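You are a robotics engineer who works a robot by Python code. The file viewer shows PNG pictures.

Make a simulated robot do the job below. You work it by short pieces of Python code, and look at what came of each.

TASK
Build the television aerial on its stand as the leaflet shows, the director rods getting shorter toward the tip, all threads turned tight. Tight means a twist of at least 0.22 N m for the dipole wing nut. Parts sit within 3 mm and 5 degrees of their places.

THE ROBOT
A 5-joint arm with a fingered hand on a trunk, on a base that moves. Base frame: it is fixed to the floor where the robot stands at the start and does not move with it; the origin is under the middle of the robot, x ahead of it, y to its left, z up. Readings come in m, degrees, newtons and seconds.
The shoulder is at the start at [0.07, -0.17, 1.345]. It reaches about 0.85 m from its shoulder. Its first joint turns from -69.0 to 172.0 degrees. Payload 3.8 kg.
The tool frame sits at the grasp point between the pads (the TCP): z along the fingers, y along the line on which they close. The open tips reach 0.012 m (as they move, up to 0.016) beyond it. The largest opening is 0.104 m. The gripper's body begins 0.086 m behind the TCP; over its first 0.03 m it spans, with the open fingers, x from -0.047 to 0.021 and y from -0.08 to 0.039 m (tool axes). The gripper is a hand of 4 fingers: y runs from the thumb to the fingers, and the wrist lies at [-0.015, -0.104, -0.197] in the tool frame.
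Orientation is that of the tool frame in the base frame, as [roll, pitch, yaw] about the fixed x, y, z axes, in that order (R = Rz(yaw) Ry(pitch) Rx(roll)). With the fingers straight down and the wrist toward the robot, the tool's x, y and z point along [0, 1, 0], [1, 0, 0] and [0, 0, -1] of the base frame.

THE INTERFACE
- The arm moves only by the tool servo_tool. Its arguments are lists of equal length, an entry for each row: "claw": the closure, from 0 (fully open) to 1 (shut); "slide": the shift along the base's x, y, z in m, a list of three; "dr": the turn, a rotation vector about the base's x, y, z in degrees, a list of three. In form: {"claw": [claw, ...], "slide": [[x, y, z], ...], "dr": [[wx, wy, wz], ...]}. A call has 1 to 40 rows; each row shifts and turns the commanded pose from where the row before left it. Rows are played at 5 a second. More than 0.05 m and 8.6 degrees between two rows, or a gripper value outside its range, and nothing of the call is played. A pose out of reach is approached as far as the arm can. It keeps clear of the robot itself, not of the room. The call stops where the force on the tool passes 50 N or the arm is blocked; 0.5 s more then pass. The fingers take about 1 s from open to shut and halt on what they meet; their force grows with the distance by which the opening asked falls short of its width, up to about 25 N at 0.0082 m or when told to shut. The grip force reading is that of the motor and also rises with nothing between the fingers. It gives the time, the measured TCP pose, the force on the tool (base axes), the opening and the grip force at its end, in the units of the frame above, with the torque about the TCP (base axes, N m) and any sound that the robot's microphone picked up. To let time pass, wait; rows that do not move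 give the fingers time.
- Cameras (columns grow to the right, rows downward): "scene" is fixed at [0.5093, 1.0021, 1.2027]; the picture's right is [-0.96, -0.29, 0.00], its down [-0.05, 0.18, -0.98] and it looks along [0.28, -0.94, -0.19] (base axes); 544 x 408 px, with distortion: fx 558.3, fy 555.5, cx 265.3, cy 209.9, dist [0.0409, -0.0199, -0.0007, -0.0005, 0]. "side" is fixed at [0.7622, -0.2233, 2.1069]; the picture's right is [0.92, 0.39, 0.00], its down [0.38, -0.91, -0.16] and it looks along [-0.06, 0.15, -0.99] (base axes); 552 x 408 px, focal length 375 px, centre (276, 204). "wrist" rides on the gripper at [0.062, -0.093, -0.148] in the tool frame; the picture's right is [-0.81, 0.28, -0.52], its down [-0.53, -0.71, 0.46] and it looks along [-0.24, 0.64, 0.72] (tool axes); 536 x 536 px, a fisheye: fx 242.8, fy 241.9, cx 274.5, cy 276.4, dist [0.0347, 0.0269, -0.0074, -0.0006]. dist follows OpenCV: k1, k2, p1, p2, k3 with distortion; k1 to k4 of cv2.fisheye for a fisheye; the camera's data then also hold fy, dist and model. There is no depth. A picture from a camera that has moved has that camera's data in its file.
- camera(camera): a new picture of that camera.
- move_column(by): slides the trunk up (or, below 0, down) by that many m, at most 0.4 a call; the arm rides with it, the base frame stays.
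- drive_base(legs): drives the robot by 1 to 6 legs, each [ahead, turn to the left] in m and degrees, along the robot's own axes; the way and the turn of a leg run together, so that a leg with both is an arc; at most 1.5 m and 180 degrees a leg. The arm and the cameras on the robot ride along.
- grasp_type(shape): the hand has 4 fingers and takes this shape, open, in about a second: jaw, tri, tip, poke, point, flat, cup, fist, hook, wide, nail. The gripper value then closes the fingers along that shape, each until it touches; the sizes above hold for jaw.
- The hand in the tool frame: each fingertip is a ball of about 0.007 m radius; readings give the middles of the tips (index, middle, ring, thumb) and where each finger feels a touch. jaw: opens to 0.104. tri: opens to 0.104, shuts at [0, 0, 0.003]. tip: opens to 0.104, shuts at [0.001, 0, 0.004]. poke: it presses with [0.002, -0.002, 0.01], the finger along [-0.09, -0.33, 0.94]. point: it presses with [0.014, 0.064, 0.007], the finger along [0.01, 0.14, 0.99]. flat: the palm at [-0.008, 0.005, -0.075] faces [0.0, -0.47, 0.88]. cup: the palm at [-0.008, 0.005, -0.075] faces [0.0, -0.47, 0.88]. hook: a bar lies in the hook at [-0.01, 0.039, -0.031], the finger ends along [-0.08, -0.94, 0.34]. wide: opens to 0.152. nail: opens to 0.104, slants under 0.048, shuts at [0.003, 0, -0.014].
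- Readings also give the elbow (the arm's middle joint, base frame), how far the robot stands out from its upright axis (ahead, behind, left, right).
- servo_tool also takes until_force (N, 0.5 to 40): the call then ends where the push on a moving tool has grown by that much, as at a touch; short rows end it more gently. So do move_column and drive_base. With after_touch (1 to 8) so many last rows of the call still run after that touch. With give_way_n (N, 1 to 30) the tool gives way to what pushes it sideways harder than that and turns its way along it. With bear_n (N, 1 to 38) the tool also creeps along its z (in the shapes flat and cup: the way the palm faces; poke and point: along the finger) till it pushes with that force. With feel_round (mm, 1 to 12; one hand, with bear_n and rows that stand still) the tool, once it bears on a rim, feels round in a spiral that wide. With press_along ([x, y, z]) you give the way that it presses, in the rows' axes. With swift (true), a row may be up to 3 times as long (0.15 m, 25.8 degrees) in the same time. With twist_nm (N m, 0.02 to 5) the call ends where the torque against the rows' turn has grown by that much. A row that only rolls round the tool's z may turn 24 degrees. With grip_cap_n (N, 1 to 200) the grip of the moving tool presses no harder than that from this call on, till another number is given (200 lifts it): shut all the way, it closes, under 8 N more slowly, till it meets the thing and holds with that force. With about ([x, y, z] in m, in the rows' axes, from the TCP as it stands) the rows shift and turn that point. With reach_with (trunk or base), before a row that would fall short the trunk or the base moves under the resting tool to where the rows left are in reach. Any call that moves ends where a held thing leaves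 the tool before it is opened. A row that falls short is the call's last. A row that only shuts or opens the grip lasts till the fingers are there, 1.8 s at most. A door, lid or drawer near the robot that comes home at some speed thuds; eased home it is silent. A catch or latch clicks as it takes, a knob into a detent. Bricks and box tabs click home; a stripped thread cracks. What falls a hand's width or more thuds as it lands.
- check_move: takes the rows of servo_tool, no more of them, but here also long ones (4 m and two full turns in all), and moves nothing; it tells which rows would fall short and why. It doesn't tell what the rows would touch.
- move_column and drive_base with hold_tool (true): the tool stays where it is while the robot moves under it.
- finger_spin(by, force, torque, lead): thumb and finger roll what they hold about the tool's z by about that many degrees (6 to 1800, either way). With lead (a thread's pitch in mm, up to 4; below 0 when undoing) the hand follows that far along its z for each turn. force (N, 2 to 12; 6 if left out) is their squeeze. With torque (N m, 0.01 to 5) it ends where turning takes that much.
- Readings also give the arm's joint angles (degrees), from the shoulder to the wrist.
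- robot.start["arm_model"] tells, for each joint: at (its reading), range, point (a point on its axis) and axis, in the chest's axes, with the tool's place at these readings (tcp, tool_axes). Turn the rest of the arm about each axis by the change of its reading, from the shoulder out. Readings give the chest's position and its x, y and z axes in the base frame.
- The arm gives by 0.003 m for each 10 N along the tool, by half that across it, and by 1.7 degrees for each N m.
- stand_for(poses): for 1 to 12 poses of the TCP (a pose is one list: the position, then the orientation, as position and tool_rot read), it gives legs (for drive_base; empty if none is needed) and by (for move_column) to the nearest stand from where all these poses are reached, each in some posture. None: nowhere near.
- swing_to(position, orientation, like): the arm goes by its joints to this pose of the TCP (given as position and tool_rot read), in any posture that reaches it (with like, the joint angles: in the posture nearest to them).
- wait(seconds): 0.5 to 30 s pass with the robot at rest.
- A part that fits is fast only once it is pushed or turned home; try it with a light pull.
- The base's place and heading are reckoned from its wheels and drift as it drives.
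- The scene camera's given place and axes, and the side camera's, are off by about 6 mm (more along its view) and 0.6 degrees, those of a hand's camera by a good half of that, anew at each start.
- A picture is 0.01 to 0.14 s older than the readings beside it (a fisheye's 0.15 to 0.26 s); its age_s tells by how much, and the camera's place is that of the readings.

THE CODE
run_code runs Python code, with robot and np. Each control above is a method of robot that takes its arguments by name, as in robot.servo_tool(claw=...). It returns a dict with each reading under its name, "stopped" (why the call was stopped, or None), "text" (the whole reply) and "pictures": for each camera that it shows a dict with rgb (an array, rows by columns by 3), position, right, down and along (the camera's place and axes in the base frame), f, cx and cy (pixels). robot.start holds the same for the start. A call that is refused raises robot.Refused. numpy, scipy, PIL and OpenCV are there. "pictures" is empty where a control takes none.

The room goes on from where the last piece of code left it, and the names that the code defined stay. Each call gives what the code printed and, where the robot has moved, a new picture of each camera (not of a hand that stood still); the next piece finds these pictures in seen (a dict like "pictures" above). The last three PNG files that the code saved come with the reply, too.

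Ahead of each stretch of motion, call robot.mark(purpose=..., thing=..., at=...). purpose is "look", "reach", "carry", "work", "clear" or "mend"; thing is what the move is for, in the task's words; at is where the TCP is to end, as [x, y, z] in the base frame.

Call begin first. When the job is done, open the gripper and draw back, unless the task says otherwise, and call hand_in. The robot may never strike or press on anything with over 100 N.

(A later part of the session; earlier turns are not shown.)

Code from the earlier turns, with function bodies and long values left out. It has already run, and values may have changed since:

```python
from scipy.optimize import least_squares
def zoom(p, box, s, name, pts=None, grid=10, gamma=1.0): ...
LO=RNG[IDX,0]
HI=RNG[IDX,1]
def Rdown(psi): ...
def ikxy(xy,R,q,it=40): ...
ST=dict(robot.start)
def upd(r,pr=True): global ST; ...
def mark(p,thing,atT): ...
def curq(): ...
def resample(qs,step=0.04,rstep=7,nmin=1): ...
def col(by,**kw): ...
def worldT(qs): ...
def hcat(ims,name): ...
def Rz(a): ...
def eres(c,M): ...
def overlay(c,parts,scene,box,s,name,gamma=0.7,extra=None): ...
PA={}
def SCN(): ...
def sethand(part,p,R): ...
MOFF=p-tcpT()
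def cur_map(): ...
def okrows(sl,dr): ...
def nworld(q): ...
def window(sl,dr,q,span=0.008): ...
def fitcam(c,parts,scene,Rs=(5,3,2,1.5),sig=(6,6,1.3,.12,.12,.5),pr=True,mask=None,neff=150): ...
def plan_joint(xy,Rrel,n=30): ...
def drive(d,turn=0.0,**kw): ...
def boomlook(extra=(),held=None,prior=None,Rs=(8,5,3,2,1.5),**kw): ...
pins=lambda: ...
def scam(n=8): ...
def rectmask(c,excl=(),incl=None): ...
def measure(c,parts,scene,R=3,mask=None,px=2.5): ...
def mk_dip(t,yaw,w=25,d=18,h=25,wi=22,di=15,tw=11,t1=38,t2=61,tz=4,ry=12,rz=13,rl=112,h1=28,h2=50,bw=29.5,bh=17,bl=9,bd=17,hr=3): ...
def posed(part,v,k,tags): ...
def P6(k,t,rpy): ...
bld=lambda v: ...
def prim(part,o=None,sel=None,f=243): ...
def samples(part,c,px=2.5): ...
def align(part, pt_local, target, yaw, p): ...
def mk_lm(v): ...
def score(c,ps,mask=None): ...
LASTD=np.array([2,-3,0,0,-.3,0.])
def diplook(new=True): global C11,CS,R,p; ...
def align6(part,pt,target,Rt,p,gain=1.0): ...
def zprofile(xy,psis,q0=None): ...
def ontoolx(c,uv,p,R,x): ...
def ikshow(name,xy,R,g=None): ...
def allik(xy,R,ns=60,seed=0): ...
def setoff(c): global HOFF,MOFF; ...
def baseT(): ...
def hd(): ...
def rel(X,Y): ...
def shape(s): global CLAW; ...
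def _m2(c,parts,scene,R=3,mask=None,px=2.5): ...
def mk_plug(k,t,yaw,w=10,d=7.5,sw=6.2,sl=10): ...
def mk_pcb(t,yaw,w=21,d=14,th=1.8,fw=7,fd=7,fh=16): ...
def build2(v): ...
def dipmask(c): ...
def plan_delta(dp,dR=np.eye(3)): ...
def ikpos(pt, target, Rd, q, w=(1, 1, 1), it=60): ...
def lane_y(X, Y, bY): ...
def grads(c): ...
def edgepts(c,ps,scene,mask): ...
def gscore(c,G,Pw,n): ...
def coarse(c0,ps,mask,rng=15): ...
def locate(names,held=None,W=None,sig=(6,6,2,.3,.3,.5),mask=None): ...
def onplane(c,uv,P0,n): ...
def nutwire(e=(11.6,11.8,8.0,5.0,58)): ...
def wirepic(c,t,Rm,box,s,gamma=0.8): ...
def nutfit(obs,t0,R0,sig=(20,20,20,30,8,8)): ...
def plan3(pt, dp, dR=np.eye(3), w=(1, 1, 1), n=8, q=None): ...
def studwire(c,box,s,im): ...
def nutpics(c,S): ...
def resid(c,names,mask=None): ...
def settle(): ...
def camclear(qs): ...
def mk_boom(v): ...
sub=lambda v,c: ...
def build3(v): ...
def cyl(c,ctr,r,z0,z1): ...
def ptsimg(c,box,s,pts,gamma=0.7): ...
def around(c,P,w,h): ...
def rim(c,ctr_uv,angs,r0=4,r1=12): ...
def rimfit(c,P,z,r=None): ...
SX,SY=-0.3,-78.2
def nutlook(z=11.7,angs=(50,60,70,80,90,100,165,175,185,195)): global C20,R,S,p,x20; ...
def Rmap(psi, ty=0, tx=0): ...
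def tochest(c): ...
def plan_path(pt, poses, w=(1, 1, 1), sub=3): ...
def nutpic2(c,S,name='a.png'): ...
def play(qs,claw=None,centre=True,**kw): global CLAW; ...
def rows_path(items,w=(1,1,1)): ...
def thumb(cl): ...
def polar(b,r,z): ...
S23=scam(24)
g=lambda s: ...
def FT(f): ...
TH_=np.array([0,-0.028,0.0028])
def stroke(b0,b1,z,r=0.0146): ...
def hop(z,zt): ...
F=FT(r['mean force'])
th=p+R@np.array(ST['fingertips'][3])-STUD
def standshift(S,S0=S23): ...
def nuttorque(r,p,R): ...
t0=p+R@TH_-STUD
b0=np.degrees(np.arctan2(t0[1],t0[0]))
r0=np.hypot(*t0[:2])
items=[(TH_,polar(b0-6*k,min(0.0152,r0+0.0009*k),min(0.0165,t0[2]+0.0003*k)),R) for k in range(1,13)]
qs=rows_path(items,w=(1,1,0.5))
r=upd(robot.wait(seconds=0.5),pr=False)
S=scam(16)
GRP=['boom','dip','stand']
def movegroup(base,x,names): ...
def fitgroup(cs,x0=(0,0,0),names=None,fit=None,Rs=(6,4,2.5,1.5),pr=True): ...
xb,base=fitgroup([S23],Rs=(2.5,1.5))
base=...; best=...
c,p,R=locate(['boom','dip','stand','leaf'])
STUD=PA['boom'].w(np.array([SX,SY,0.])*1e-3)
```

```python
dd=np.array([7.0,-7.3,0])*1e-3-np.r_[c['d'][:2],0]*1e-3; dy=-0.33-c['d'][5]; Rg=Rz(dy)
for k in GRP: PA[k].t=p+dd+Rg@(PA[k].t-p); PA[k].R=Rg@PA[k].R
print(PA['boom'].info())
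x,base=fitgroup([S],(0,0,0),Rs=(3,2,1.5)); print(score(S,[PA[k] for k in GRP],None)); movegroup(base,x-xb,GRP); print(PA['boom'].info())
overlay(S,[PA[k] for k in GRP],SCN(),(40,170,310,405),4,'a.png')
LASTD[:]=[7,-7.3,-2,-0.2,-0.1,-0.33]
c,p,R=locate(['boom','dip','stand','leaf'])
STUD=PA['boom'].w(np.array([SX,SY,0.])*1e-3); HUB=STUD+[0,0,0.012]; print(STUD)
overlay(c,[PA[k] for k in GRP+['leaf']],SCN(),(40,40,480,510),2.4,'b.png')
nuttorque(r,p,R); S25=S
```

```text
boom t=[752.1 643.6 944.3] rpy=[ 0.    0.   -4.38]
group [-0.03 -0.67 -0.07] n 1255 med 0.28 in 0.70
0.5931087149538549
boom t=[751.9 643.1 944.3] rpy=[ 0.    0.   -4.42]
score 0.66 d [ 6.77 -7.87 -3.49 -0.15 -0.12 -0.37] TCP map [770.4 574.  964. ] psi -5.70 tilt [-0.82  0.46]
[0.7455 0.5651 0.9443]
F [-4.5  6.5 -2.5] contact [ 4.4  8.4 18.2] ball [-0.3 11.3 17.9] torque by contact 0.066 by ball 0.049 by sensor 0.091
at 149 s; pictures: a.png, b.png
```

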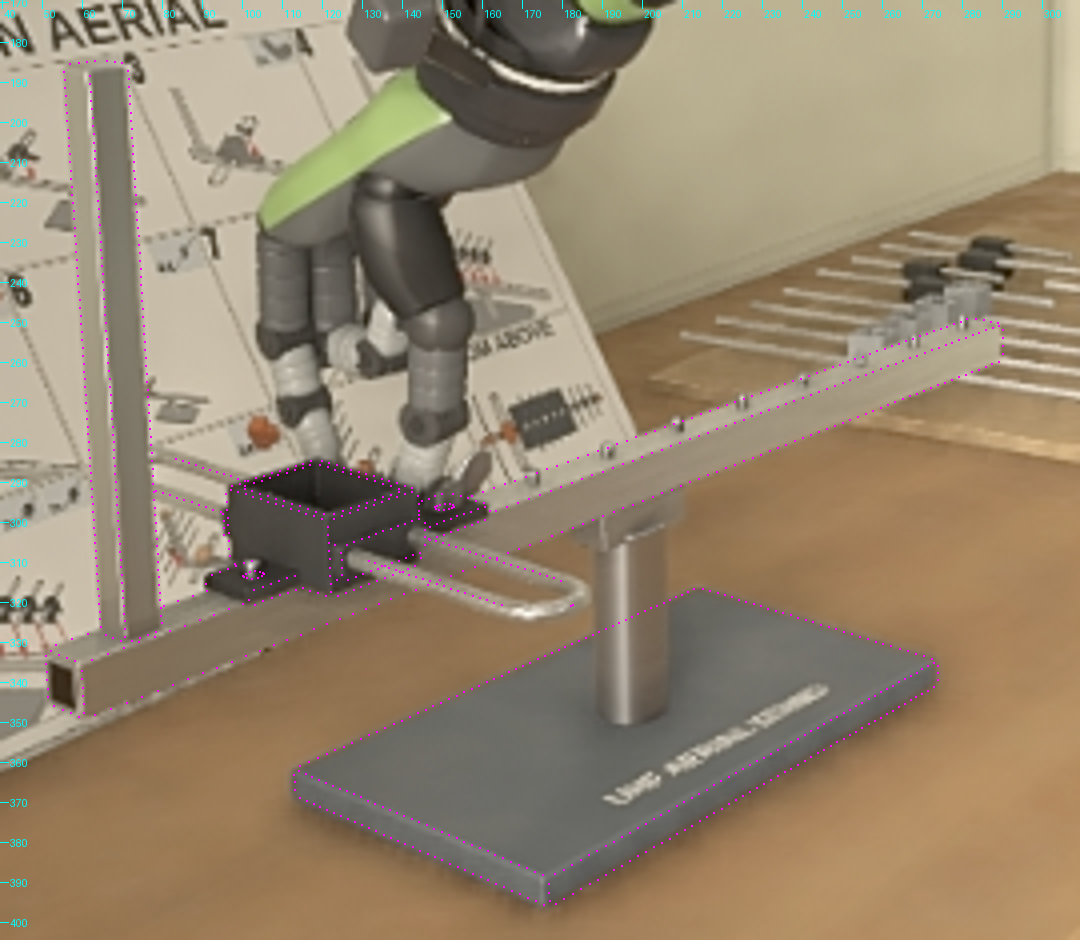

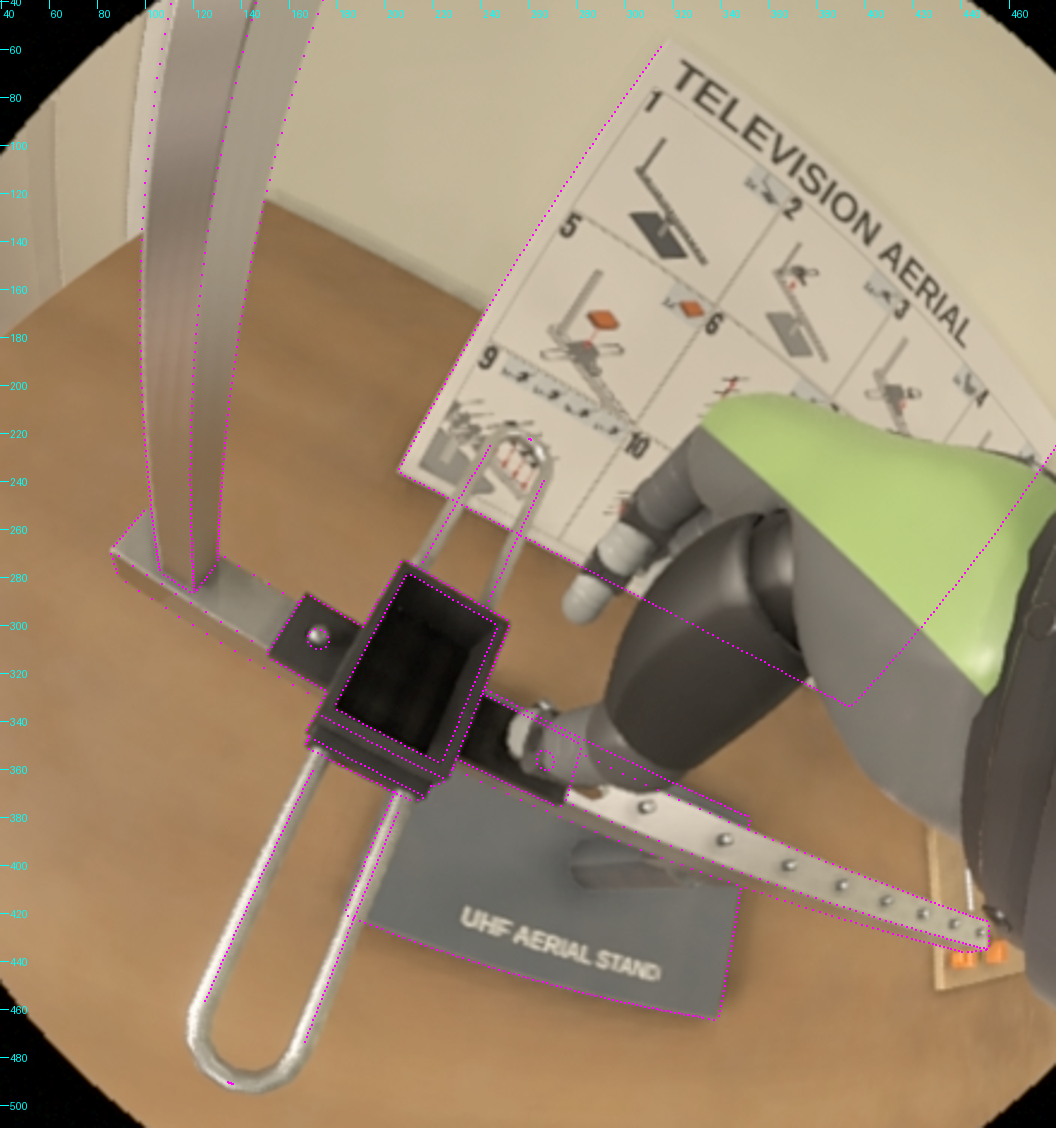

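```python
C25=c
ims=[wirepic(S25,STUD+np.array([0,0,0.004]),Rz(b-90),(133,277,168,305),12) for b in (40,50,60)]
hcat(ims,'a.png')
ims=[wirepic(c,STUD+np.array([0,0,0.004]),Rz(b-90),around(c,HUB,60,60),8) for b in (40,50,60)]
hcat(ims,'b.png')
QC=curq(); fP,fR=tochest(c); Pc=fP(STUD+[0,0,0.018]); print('nut in chest',Pc)
q=QC.copy()
for psi in range(-10,121,10):
    q,z=ikxy(Pc[:2],fR(Rmap(psi)),q); print(psi,np.round(q,1),'z %.3f'%z)
```

```text
nut in chest [ 0.4029 -0.5148 -0.5241]
-10 [  5.2  37.   83.9 -94.   95.3] z -0.487
0 [  1.7  36.9  83.5 -84.8  89.4] z -0.508
10 [ -1.   36.6  81.3 -74.4  83. ] z -0.533
20 [ -2.5  35.5  76.5 -62.5  75.7] z -0.563
30 [ -1.6  33.3  66.8 -47.9  66.6] z -0.605
40 [  7.5  28.6  40.1 -23.9  52.7] z -0.673
Traceback (most recent call last):
  File "code104", line 9, in <module>
    q,z=ikxy(Pc[:2],fR(Rmap(psi)),q); print(psi,np.round(q,1),'z %.3f'%z)
                                                ~~~~~~~~^^^^^
TypeError: unsupported operand type(s) for *: 'NoneType' and 'float'
at 149 s; pictures: a.png, b.png
```

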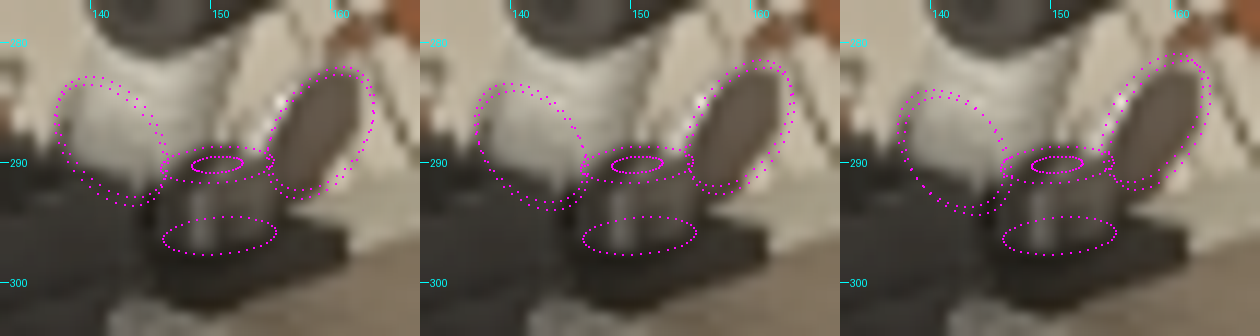

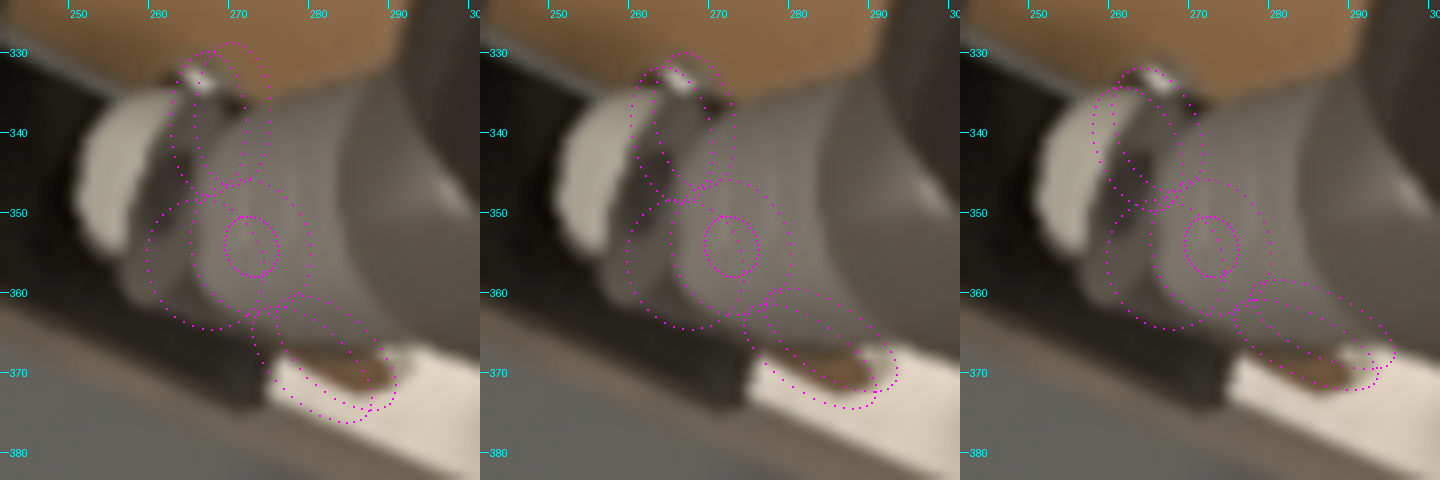

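```python
def sweep(P,psis,q0,w=(1,1,30),pt=np.array([0,0,0.003])):
    q=np.array(q0,float); out=[]
    for psi in psis:
        q,e=ikpos(pt,P,Rdown(psi-hd()),q,w); out.append((psi,q.copy(),e))
    return out
for xr in (0.1,0.2,0.3,0.403,0.5):
    qa,za=ikxy([xr,-0.5148],Rdown(0),[-53,30,90,0,30])
    print('x',xr,'zA %.3f'%za,np.round(qa))
    for dz in (0.03,0,-0.03,-0.06):
        o=sweep(np.array([xr,-0.5148,za+dz]),range(90,19,-10),qa)
        print('  dz',dz,' '.join('%d:(%.0f,%.0f)%s'%(a,e[0],e[1],'!' if (q<LO).any() or (q>HI).any() else '') for a,q,e in o))
```

```text
x 0.1 zA -0.606 [-53.  50.  68.  22.  50.]
  dz 0.03 90:(4,6) 80:(9,7) 70:(13,4) 60:(15,-1) 50:(14,-3) 40:(12,-5) 30:(9,-5) 20:(7,-4)
  dz 0 90:(0,1) 80:(4,3) 70:(8,3) 60:(10,2) 50:(11,-0) 40:(10,-2) 30:(9,-3) 20:(7,-3)
  dz -0.03 90:(-3,-4) 80:(0,0) 70:(4,2) 60:(7,2) 50:(9,1) 40:(9,-0) 30:(9,-1) 20:(8,-2)
  dz -0.06 90:(-4,-8) 80:(-2,-3) 70:(1,1) 60:(4,2) 50:(7,2) 40:(8,1) 30:(9,-0) 20:(8,-1)
x 0.2 zA -0.560 [-53.  61.  81.   9.  61.]
  dz 0.03 90:(7,7) 80:(12,5) 70:(12,-5) 60:(9,-5) 50:(7,-4) 40:(4,-3) 30:(2,-1) 20:(-1,0)
  dz 0 90:(1,0) 80:(4,1) 70:(5,1) 60:(6,-1) 50:(5,-1) 40:(4,-1) 30:(2,-1) 20:(1,-0)
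  dz -0.03 90:(-4,-4) 80:(-1,-1) 70:(1,0) 60:(3,0) 50:(4,-0) 40:(4,-0) 30:(3,-0) 20:(2,-0)
  dz -0.06 90:(-7,-7) 80:(-4,-3) 70:(-1,-1) 60:(1,0) 50:(3,0) 40:(3,0) 30:(4,-0) 20:(3,-0)
x 0.3 zA -0.495 [-53.  78.  90.  -0.  78.]
  dz 0.03 90:(6,16) 80:(10,20) 70:(14,23) 60:(19,25) 50:(24,26) 40:(29,26) 30:(35,26)! 20:(40,24)!
  dz 0 90:(1,1) 80:(3,-0) 70:(2,-1) 60:(-0,0) 50:(-2,1) 40:(-5,2) 30:(-6,1) 20:(-7,0)
  dz -0.03 90:(-7,-3) 80:(-5,-1) 70:(-4,-0) 60:(-4,0) 50:(-4,0) 40:(-4,0) 30:(-5,0) 20:(-5,0)
  dz -0.06 90:(-11,-7) 80:(-8,-3) 70:(-6,-1) 60:(-5,-1) 50:(-4,-0) 40:(-3,-0) 30:(-3,-0) 20:(-2,-0)
x 0.403 zA -0.418 [-53.  98.  91.  -1.  98.]
  dz 0.03 90:(2,18) 80:(6,23) 70:(11,27) 60:(16,31) 50:(23,33) 40:(30,34) 30:(37,32)! 20:(45,27)!
  dz 0 90:(0,3) 80:(4,8) 70:(-5,-1) 60:(-5,-0) 50:(-6,3) 40:(-8,7) 30:(-9,14)! 20:(-7,22)!
  dz -0.03 90:(13,-8)! 80:(9,-6)! 70:(6,-4)! 60:(3,-2)! 50:(-1,1)! 40:(-4,6)! 30:(-4,13)! 20:(-2,20)!
  dz -0.06 90:(17,-13)! 80:(13,-12)! 70:(9,-10)! 60:(5,-7)! 50:(1,-2)! 40:(-1,4)! 30:(-1,11)! 20:(1,17)!
x 0.5 zA -0.337 [-53. 116.  84.   6. 116.]
  dz 0.03 90:(-2,10) 80:(-2,17) 70:(1,24) 60:(6,31) 50:(12,36) 40:(21,39)! 30:(33,34)! 20:(45,17)!
  dz 0 90:(-1,1) 80:(-5,5) 70:(-11,4) 60:(-13,5) 50:(-15,10) 40:(-16,16) 30:(-15,25)! 20:(-12,34)!
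  dz -0.03 90:(5,-5) 80:(2,-2) 70:(-2,2) 60:(-6,5) 50:(-9,10) 40:(-11,16) 30:(-10,24)! 20:(-7,32)!
  dz -0.06 90:(9,-9)! 80:(5,-6)! 70:(2,-2)! 60:(-2,2)! 50:(-4,8)! 40:(-6,14)! 30:(-5,22)! 20:(-2,29)!
at 149 s; pictures: none, as the robot has not moved
```

```python
for xr in (0.24,0.27,0.30,0.33):
  for z in (-0.524,-0.50):
    qa,za=ikxy([xr,-0.5148],Rdown(0),[-53,30,90,0,30])
    o=sweep(np.array([xr,-0.5148,z]),range(-10,101,10),QC)
    print('x',xr,'z',z,'zA %.3f'%za,' '.join('%d:(%.0f,%.0f)%s'%(a,e[0],e[1],'!' if (q<LO).any() or (q>HI).any() else '') for a,q,e in o))
    if z==-0.524 and xr in(0.27,0.30):
        for a,q,e in o: print('     ',a,np.round(q),np.round(e,1))
print(r['fingertips'],LO,HI)
```

```text
x 0.24 z -0.524 zA -0.536 -10:(-7,1) 0:(-6,1) 10:(-5,1) 20:(-3,1) 30:(-1,0) 40:(1,-0) 50:(3,-1) 60:(5,-2) 70:(7,-2) 80:(7,1) 90:(4,3) 100:(1,1)
x 0.24 z -0.5 zA -0.536 -10:(-9,1) 0:(-8,1) 10:(-7,2) 20:(-4,2) 30:(-1,1) 40:(2,-2) 50:(3,-7) 60:(6,-8) 70:(8,-10) 80:(11,-12) 90:(13,-12) 100:(14,-12)
x 0.27 z -0.524 zA -0.516 -10:(-6,1) 0:(-5,0) 10:(-5,0) 20:(-4,1) 30:(-3,1) 40:(-2,1) 50:(-1,0) 60:(1,-0) 70:(1,-0) 80:(1,0) 90:(-1,-1) 100:(-4,-4)
      -10 [-21.  43.  99. -90. 112.] [-5.9  0.6 -0. ]
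      0 [-26.  46. 102. -82. 109.] [-5.4  0.5 -0. ]
      10 [-31.  49. 103. -74. 106.] [-4.8  0.5 -0. ]
      20 [-36.  53. 104. -65. 104.] [-4.2  0.6 -0. ]
      30 [-41.  57. 103. -55. 102.] [-3.2  0.7 -0. ]
      40 [-45.  61. 102. -45. 100.] [-1.9  0.5 -0. ]
      50 [-48.  65. 100. -36.  96.] [-0.5  0.2 -0. ]
      60 [-50.  67.  98. -27.  91.] [ 0.6 -0.1  0. ]
      70 [-51.  69.  95. -17.  86.] [ 1.2 -0.1  0. ]
      80 [-52.  70.  91.  -7.  78.] [ 0.6  0.1 -0. ]
      90 [-51.  70.  88.   2.  69.] [-1.4 -0.7  0. ]
      100 [-51.  68.  85.   9.  59.] [-3.9 -3.6  0. ]
x 0.27 z -0.5 zA -0.516 -10:(-8,1) 0:(-8,1) 10:(-7,1) 20:(-6,1) 30:(-4,2) 40:(-1,1) 50:(1,-1) 60:(4,-3) 70:(6,-6) 80:(9,-7) 90:(6,6) 100:(2,3)
x 0.3 z -0.524 zA -0.495 -10:(-4,0) 0:(-4,0) 10:(-5,-0) 20:(-5,0) 30:(-5,0) 40:(-4,0) 50:(-4,0) 60:(-3,0) 70:(-4,-0) 80:(-5,-1) 90:(-7,-3) 100:(-9,-7)
      -10 [-15.  41.  95. -90. 108.] [-4.5  0.1 -0. ]
      0 [-20.  43.  98. -83. 103.] [-4.4  0.   0. ]
      10 [-24.  46. 100. -76. 100.] [-4.5 -0.   0. ]
      20 [-29.  49. 101. -67.  97.] [-4.6  0.1  0. ]
      30 [-33.  52. 101. -57.  94.] [-4.6  0.3 -0. ]
      40 [-37.  56. 100. -47.  92.] [-4.2  0.5 -0. ]
      50 [-41.  59.  98. -37.  89.] [-3.8  0.5 -0. ]
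      60 [-43.  62.  96. -27.  85.] [-3.5  0.3 -0. ]
      70 [-45.  64.  93. -18.  79.] [-3.7 -0.1  0. ]
      80 [-45.  65.  90.  -8.  72.] [-4.8 -1.1  0. ]
      90 [-45.  65.  87.   0.  63.] [-6.7 -3.3  0. ]
      100 [-44.  64.  84.   8.  52.] [-8.8 -7.4  0. ]
x 0.3 z -0.5 zA -0.495 -10:(-6,0) 0:(-7,-0) 10:(-7,0) 20:(-7,0) 30:(-6,1) 40:(-5,1) 50:(-3,1) 60:(-1,0) 70:(0,-0) 80:(1,0) 90:(-1,-0) 100:(-3,-3)
x 0.33 z -0.524 zA -0.473 -10:(-3,-0) 0:(-3,-0) 10:(-4,-0) 20:(-5,-0) 30:(-5,-0) 40:(-6,-0) 50:(-6,-0) 60:(-7,-0) 70:(-8,-1) 80:(-10,-3) 90:(-12,-6) 100:(-13,-11)
x 0.33 z -0.5 zA -0.473 -10:(-5,-0) 0:(-5,-0) 10:(-6,-1) 20:(-6,-0) 30:(-7,-0) 40:(-7,1) 50:(-6,1) 60:(-6,1) 70:(-6,0) 80:(-6,-1) 90:(-8,-3) 100:(-10,-7)
[[0.0004, 0.0267, 0.0034], [-0.0086, -0.0028, -0.0464], [-0.025, -0.0073, -0.0545], [-0.0001, -0.0252, 0.0022]] [ -66.  -23.    2. -115. -172.] [170. 147. 144. 115. 172.]
at 149 s; pictures: none, as the robot has not moved
```

```python
QC=curq(); fP,fR=tochest(c)
PT0=np.array([0,0,0.003])
a0=p+R@PT0
qs1=rows_path([(PT0,a0+[-0.002,0.002,0.001],R),(PT0,a0+[-0.003,0.003,0.010],R),(PT0,a0+[-0.003,0.001,0.022],R)],w=(1,1,1))
Pc=fP(STUD+[0,0,0.019]); print(Pc)
A_=fP(a0+[-0.003,0.001,0.022]); B_=np.array([0.30,Pc[1],Pc[2]+0.024]); q=qs1[-1]; qs2=[]
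for t in np.linspace(0,1,21)[1:]:
    q,e=ikpos(PT0,A_+(B_-A_)*t,fR(Rmap(-5.7+(98+5.7)*t)),q,(1,1,30)); qs2.append(q)
    print(np.round(q),np.round(e,1))
rs=np.vstack([qs1,resample(np.vstack([qs1[-1:],qs2]))[1:]]); print(len(rs))
```

```text
orientation gives: max [1.1 0.3 0.2] last [-1.1 -0.3  0.2]
[ 0.4029 -0.5148 -0.5231]
[  3.  38.  81. -84.  88.] [-1.4 -0.4  0. ]
[  0.  39.  84. -82.  86.] [-2.6 -0.7  0. ]
[ -3.  41.  87. -79.  84.] [-3.7 -1.   0. ]
[ -7.  42.  89. -75.  83.] [-4.9 -1.3  0. ]
[-10.  43.  92. -72.  82.] [-6.  -1.5  0. ]
[-14.  45.  94. -67.  81.] [-7.1 -1.5  0. ]
[-18.  47.  95. -62.  81.] [-8.  -1.4  0. ]
[-22.  50.  97. -57.  81.] [-8.7 -1.1  0. ]
[-26.  53.  97. -51.  82.] [-9.1 -0.6  0. ]
[-30.  56.  97. -45.  83.] [-9.1  0.   0. ]
[-34.  58.  97. -38.  84.] [-8.8  0.5  0. ]
[-37.  61.  96. -32.  85.] [-8.2  0.7 -0. ]
[-40.  64.  96. -27.  84.] [-7.4  0.7 -0. ]
[-42.  66.  95. -21.  83.] [-6.5  0.4  0. ]
[-44.  69.  93. -16.  82.] [-5.6  0.1  0. ]
[-46.  71.  92. -11.  80.] [-4.7 -0.3  0. ]
[-48.  72.  91.  -7.  78.] [-3.9 -0.7  0. ]
[-49.  74.  90.  -2.  75.] [-3.3 -1.1  0. ]
[-50.  75.  89.   2.  72.] [-2.9 -1.5  0. ]
[-51.  75.  87.   6.  68.] [-2.6 -2.   0. ]
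21
at 149 s; pictures: none, as the robot has not moved
```

```python
mark('reach','dipole wing nut',STUD+[0,0,0.043]-MOFF)
cl=np.r_[[0.62]*3,np.linspace(0.62,0.835,len(rs)-3)[1:]]
r=play(rs,claw=cl); QC=rs[-1].copy() if r['stopped'] is None else curq(); print(curq()-QC)
drive(0.102)
settle()
c,p,R=locate(['boom','dip','stand']); S=scam(16); standshift(S,S25)
print('TCP-stud',np.round((p+R@PT0-STUD)*1000,1),ST['fingertips'])
overlay(c,[PA[k] for k in GRP],SCN(),(40,40,480,510),2.4,'b.png')
```

```text
centred by [ 0.5  1.3 -0.5]
t 153.2 stop: None | T [0.7429 0.4629 0.9836] rot [177.5, 2.2, 173.3] F [0.1, 1.1, -0.4] tq [-0.01, 0.0, -0.01] gap 0.0178 gf 0.1
[ 0.0606 -0.4194  0.0517 -0.5157 -0.7955]
t 154.5 stop: None | T [0.7432 0.5599 0.9848] rot [177.0, 2.3, 173.2] F [-0.2, 0.0, -0.1] tq [0.02, 0.0, -0.01] gap 0.0166 gf 0.2
base T [0.2313 0.2543 1.4822] heading 90.73
score 0.68 d [ 7.53 -1.13 -1.52 -0.12 -0.42 -0.47] TCP map [746.9 560.  988.2] psi 97.93 tilt [2.33 2.99]
shift px (post top, stand plate, boom tip, box) [[-0.03, -0.0], [0.0, 0.03], [-0.04, -0.0], [0.05, -0.09]]
TCP-stud [ 1.5 -4.9 40.9] [[0.0012, 0.016, 0.0043], [-0.0091, -0.004, -0.0463], [-0.025, -0.0067, -0.0544], [-0.0003, -0.0158, 0.0028]]
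at 155 s; pictures: scene, wrist, side, b.png
```

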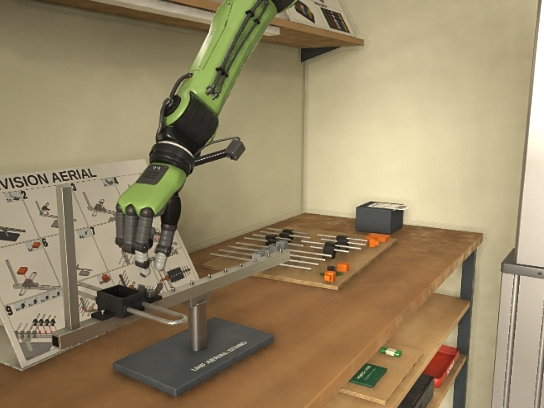

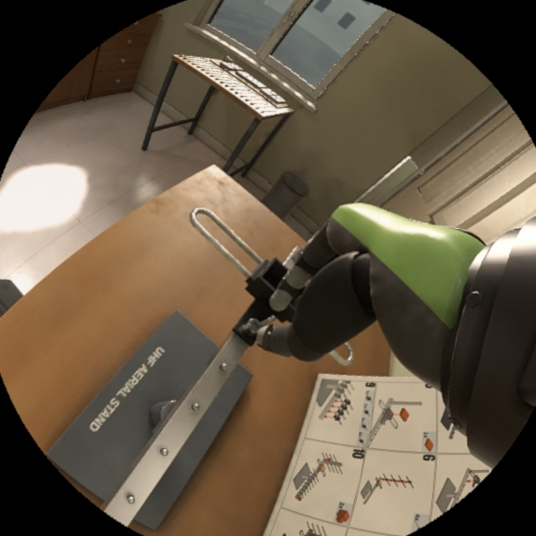

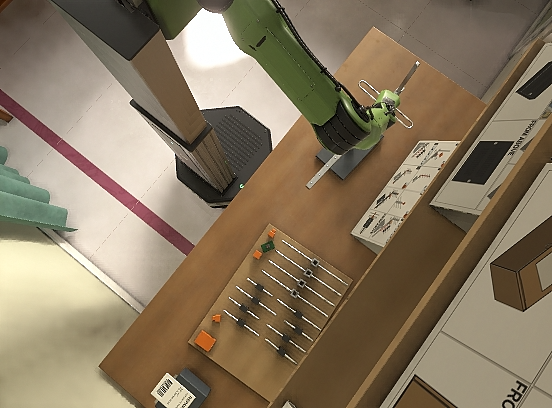

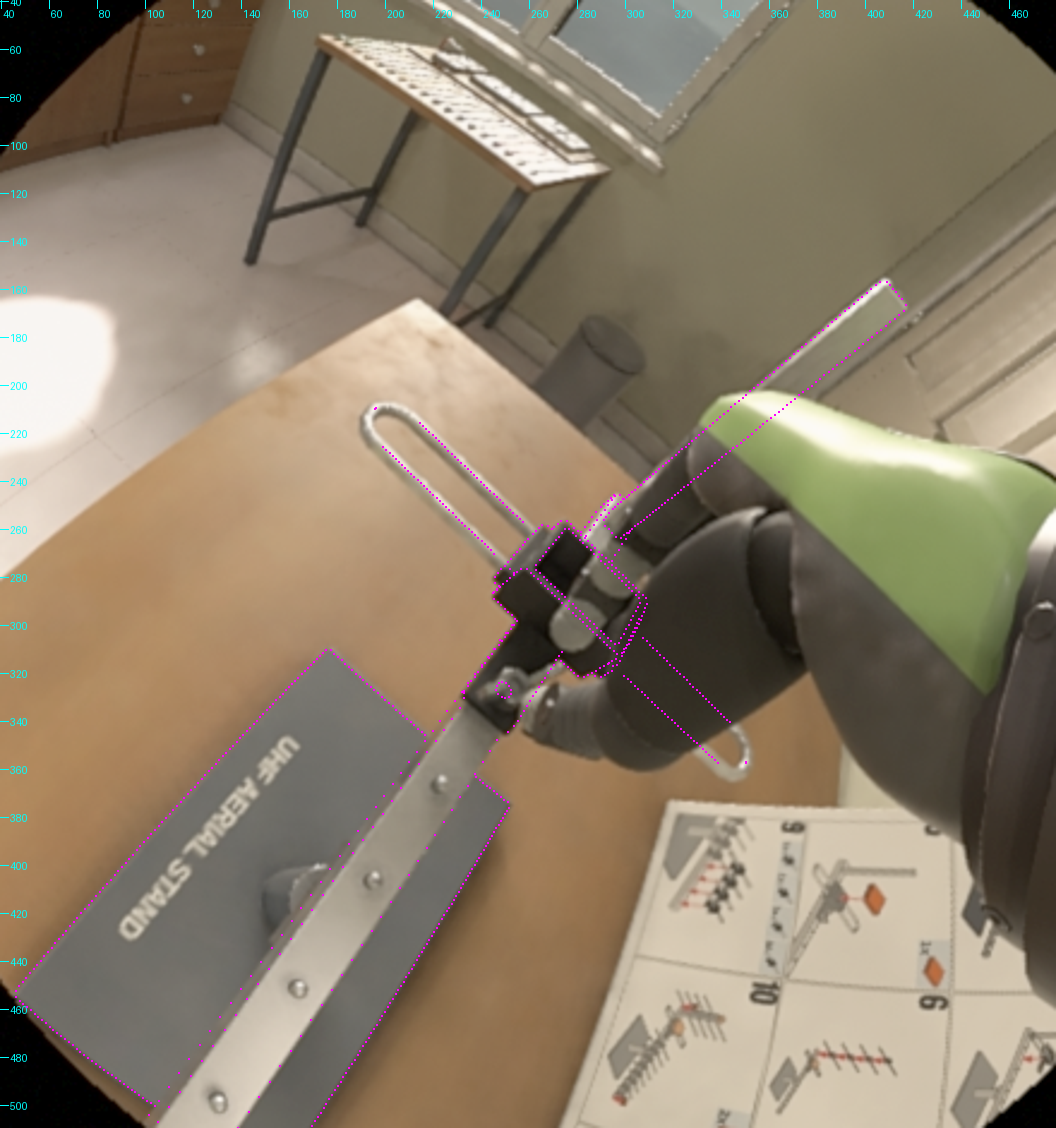

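```python
ims=[wirepic(S,STUD+np.array([0,0,0.004]),Rz(b-90),(133,277,168,305),12) for b in (42,50,58)]
hcat(ims,'a.png')
ims=[wirepic(c,STUD+np.array([0,0,0.004]),Rz(b-90),around(c,HUB,54,54),9) for b in (42,50,58)]
hcat(ims,'b.png'); S26=S; C26=c
```

```text
at 155 s; pictures: a.png, b.png
```

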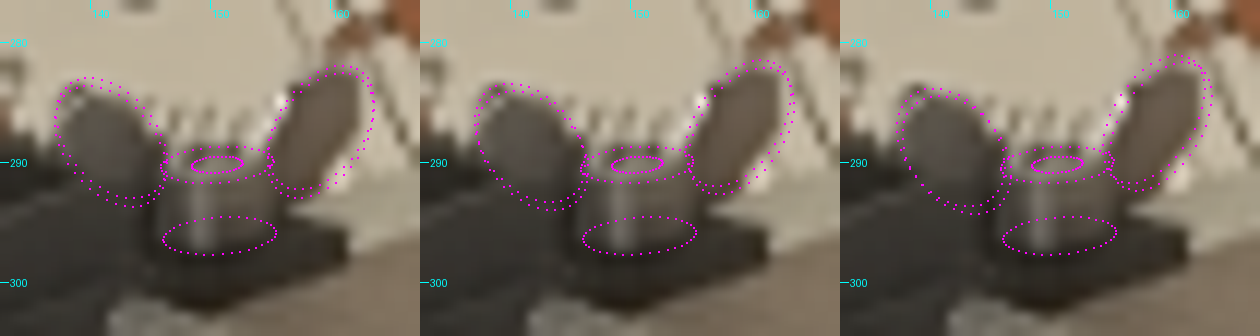

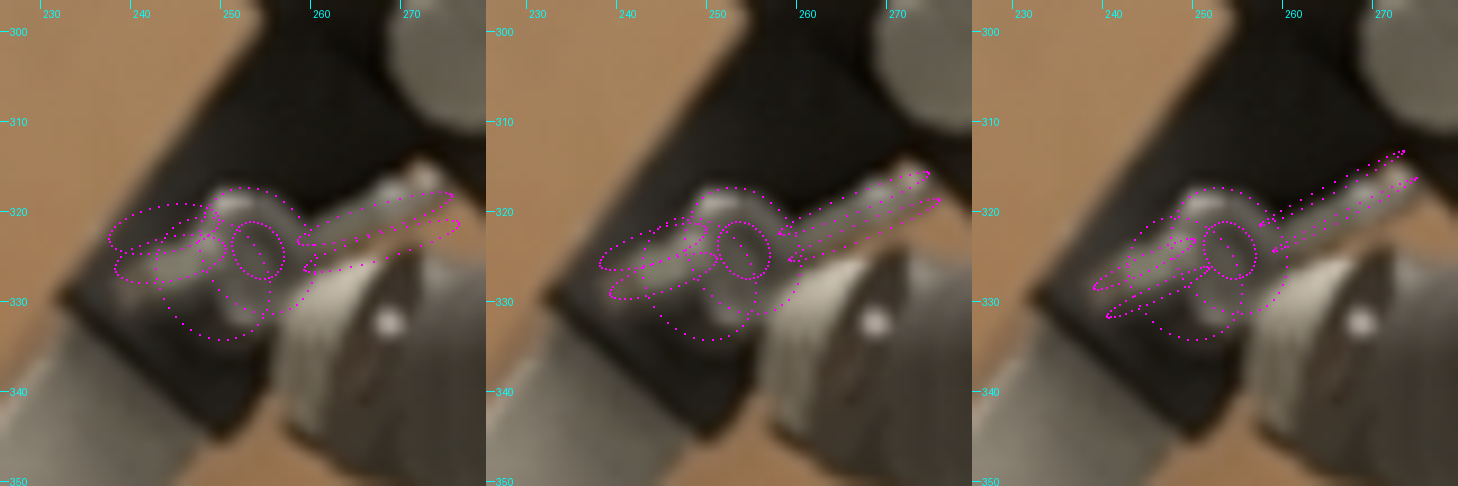

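```python
fP,fR=tochest(c); PT0=np.array([0.0003,0,0.0033]); a0=p+R@PT0
tg=np.r_[STUD[:2],a0[2]]
qs=rows_path([(PT0,a0+(tg-a0)*t,Rmap(98+1.5*t)) for t in (0.5,1)],w=(1,1,30))
mark('reach','dipole wing nut',STUD+[0,0,0.022]-MOFF)
r=play(qs); QC=qs[-1].copy()
r=col(-(a0[2]-STUD[2]-0.019),until_force=3)
r=upd(robot.wait(seconds=0.5),pr=False); print(FT(r['mean force']),r['fingertips'],r.get('touch'))
c,p,R=locate(['boom','dip','stand']); S=scam(16); standshift(S,S25)
print('TCP-stud',np.round((p+R@PT0-STUD)*1000,1))
def nutpic3(c,S): hcat([zoom(c,around(c,HUB,80,70),9,None,gamma=0.7),zoom(S,(120,262,175,306),14,None,gamma=0.7)],'a.png')
nutpic3(c,S)
```

```text
orientation gives: max [4.4 3.6 0. ] last [-4.4 -3.6  0. ]
t 156.0 stop: None | T [0.7416 0.5695 0.9837] rot [175.6, 2.9, 174.6] F [0.4, -0.2, 1.1] tq [0.03, 0.0, -0.01] gap 0.0166 gf 0.1
t 157.8 stop: None | T [0.7424 0.5683 0.9623] rot [175.4, 3.0, 174.5] F [0.7, -0.2, -0.3] tq [-0.02, 0.0, -0.02] gap 0.0166 gf 0.1
[-0.1955  0.4547 -0.1   ] [[0.0012, 0.016, 0.0043], [-0.0091, -0.004, -0.0463], [-0.025, -0.0067, -0.0544], [-0.0003, -0.0158, 0.0028]] None
score 0.68 d [ 8.7  -5.56 -1.8  -0.04 -0.38 -0.51] TCP map [746.1 562.4 967.5] psi 99.35 tilt [2.7  4.96]
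shift px (post top, stand plate, boom tip, box) [[-0.04, -0.0], [0.0, 0.02], [-0.04, -0.0], [0.06, -0.1]]
TCP-stud [ 0.5 -2.5 19.9]
at 158 s; pictures: scene, wrist, side, a.png
```

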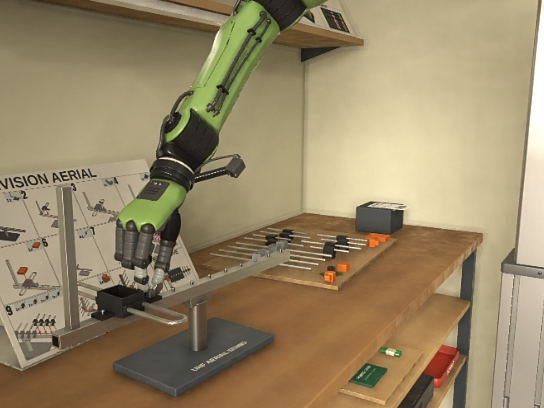

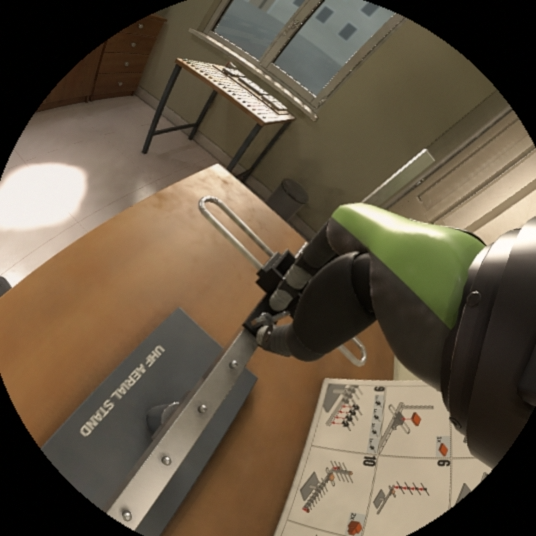

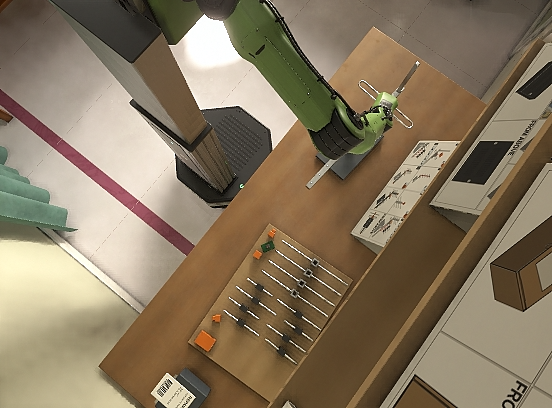

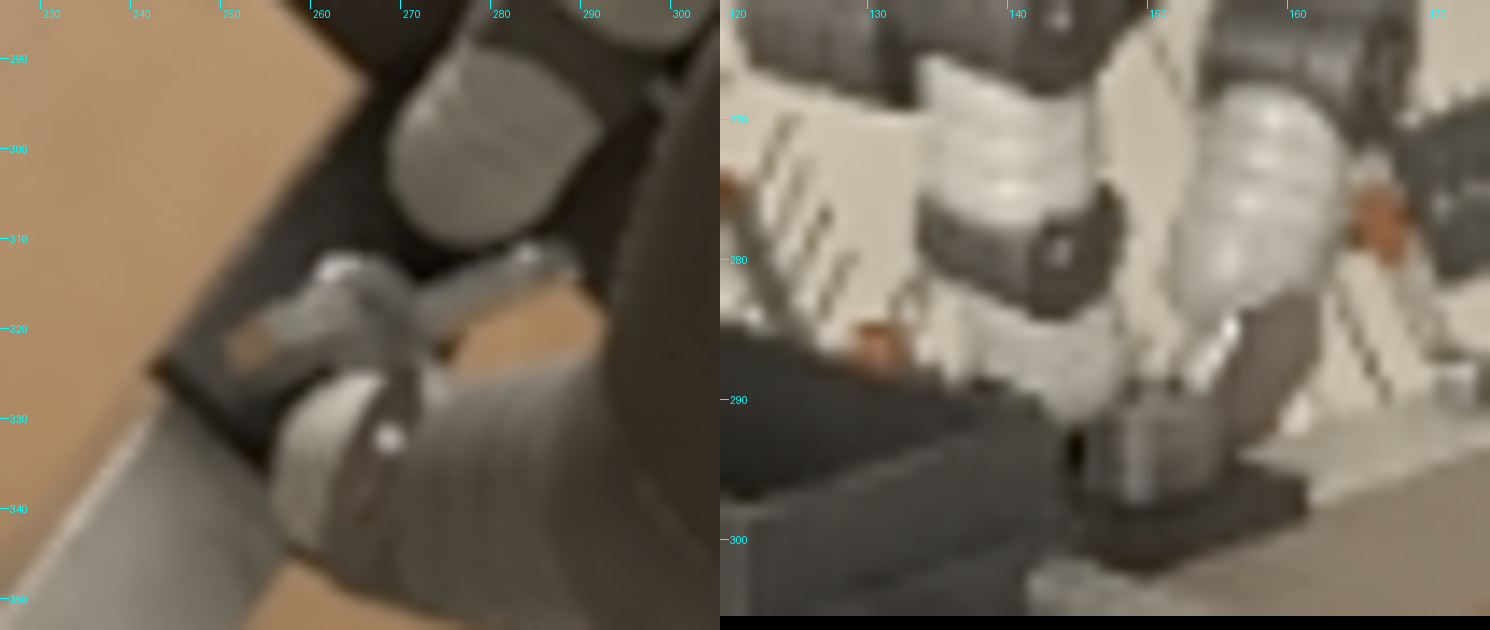

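```python
fP,fR=tochest(c); a0=p+R@PT0; tg=STUD+[0,0,0.0188]
psis=[96,93,90]+list(np.arange(88,69,-2.0))
items=[(PT0,a0+(tg-a0)*min(1,(i+1)/3),Rmap(ps)) for i,ps in enumerate(psis)]
qs=rows_path(items,w=(1,1,30)); print(np.round(qs,1))
mark('work','dipole wing nut',tg-MOFF)
cl=[0.84,0.847]+[0.853]*(len(psis)-2)
r=play(qs,claw=cl,twist_nm=0.2); QC=qs[-1].copy() if r['stopped'] is None else curq()
def twread(n=1):
    global c,p,R,S,r
    T=[];F=[]
    for i in range(n):
        r=upd(robot.wait(seconds=0.5),pr=False); T.append(r['ft_torque'][2]); F.append(FT(r['mean force']))
    c,p,R=locate(['boom','dip','stand']); S=scam(12); standshift(S,S25); F=np.mean(F,0); d=p-STUD
    print('F',np.round(F,2),'Tz',T,'about stud %.3f'%(np.mean(T)+d[0]*F[1]-d[1]*F[0]),'TCP-stud',np.round((p+R@PT0-STUD)*1000,1),r['fingertips'][0],r['fingertips'][3],r.get('touch'),'gf',r['gripper_force'])
    nutpic3(c,S)
twread()
```

```text
orientation gives: max [3.9 2.6 0. ] last [-1.3  0.2 -0. ]
[[-50.   73.9  86.9   7.3  65.2]
 [-50.   73.9  87.8   4.9  68.3]
 [-49.9  73.9  88.6   2.6  71. ]
 [-49.9  73.9  89.5   0.1  73.6]
 [-50.   74.   90.1  -1.5  75.5]
 [-50.2  74.2  90.8  -3.3  77.4]
 [-50.3  74.3  91.5  -5.   79.2]
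 [-50.4  74.4  92.1  -6.8  81. ]
 [-50.4  74.4  92.8  -8.7  82.6]
 [-50.4  74.4  93.5 -10.6  84.2]
 [-50.3  74.3  94.2 -12.4  85.7]
 [-50.3  74.1  94.9 -14.3  87.1]
 [-50.1  73.8  95.6 -16.2  88.5]
 [-49.9  73.5  96.2 -18.1  89.7]]
t 161.4 stop: None | T [0.7408 0.5706 0.9604] rot [178.5, -0.7, 145.8] F [0.2, -0.9, 0.0] tq [0.01, -0.01, 0.19] gap 0.0188 gf 7.8
score 0.67 d [ 8.02 -7.29 -2.51 -0.12 -0.54 -0.45] TCP map [745.7 565.9 965.7] psi 70.47 tilt [0.22 1.37]
shift px (post top, stand plate, boom tip, box) [[-0.04, -0.01], [0.0, 0.02], [-0.04, -0.01], [0.01, -0.02]]
F [-0.35  1.09 -0.18] Tz [0.05] about stud 0.050 TCP-stud [-0.1  0.9 18.1] [0.0021, 0.0084, 0.0027] [-0.003, -0.0067, 0.0003] [[-0.004, 0.0066, 0.0026], None, None, [-0.0013, -0.009, 0.0075]] gf 5.5
at 162 s; pictures: scene, wrist, side, a.png
```

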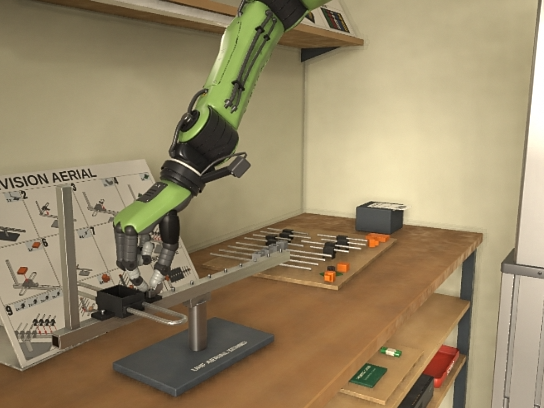

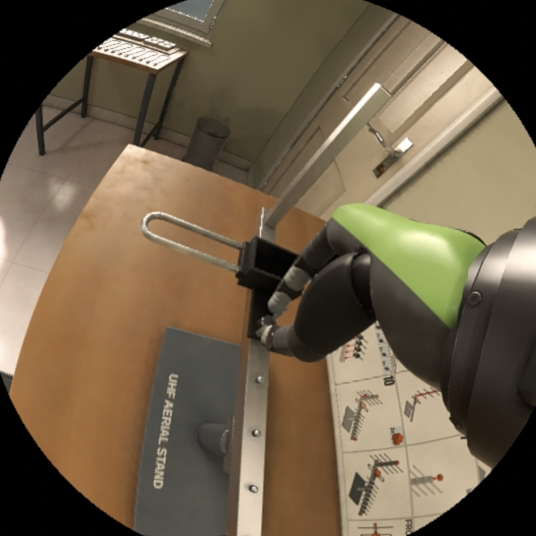

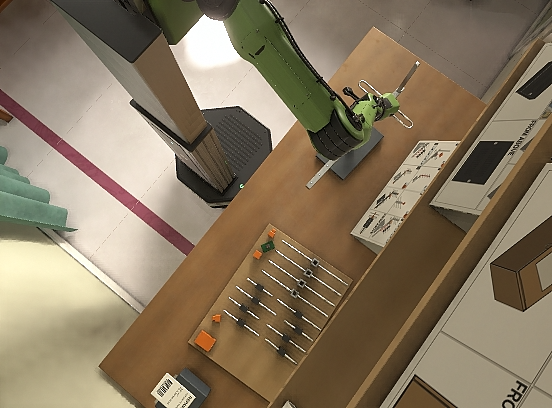

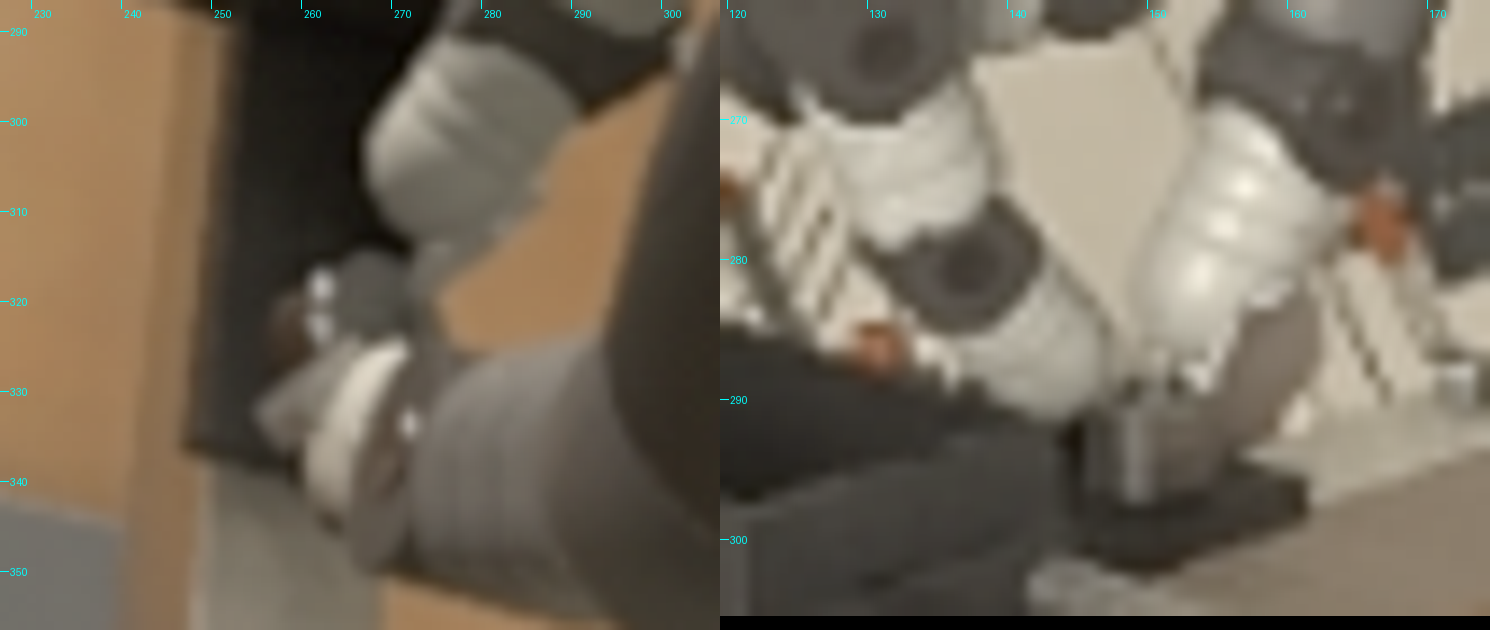

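```python
print(r['text'][:700])
ims=[wirepic(S,STUD+np.array([0,0,0.004]),Rz(b-90),(133,277,168,305),12) for b in (38,46,54)]
hcat(ims,'a.png')
ims=[wirepic(c,STUD+np.array([0,0,0.004]),Rz(b-90),around(c,HUB,54,54),9) for b in (38,46,54)]
hcat(ims,'b.png')
```

```text
clock: 161.9
position: [0.8654, 0.3572, 0.9606]
tool_rot: [178.6, -0.9, 145.9]
contact_force: [0.4, 2.0, 1.5]
mean force: [-0.05, 1.14, -0.18]
ft_torque: [-0.09, 0.06, 0.05]
finger_gap: 0.0158
gripper_force: 5.5
shape: tip
fingertips: [[0.0021, 0.0084, 0.0027], [-0.0087, -0.0048, -0.051], [-0.0244, -0.0065, -0.0584], [-0.003, -0.0067, 0.0003]]
touch: [[-0.004, 0.0066, 0.0026], -, -, [-0.0013, -0.009, 0.0075]]
joint angles: [-49.3, 72.4, 0.0, 95.7, 0.0, -17.8, 88.1]
elbow: [0.7704, 0.0764, 1.3725]
trunk travel left (down, up): [-0.913, 0.027]
robot x, y, heading: [0.2882, 0.1918, 75.9]
stands out: [0.347, 0.272, 0.309, 0.57]
chest position: [0.29, 0.1902, 1.4606]
chest axes: [[0.2485, 0.9686,
at 162 s; pictures: a.png, b.png
```

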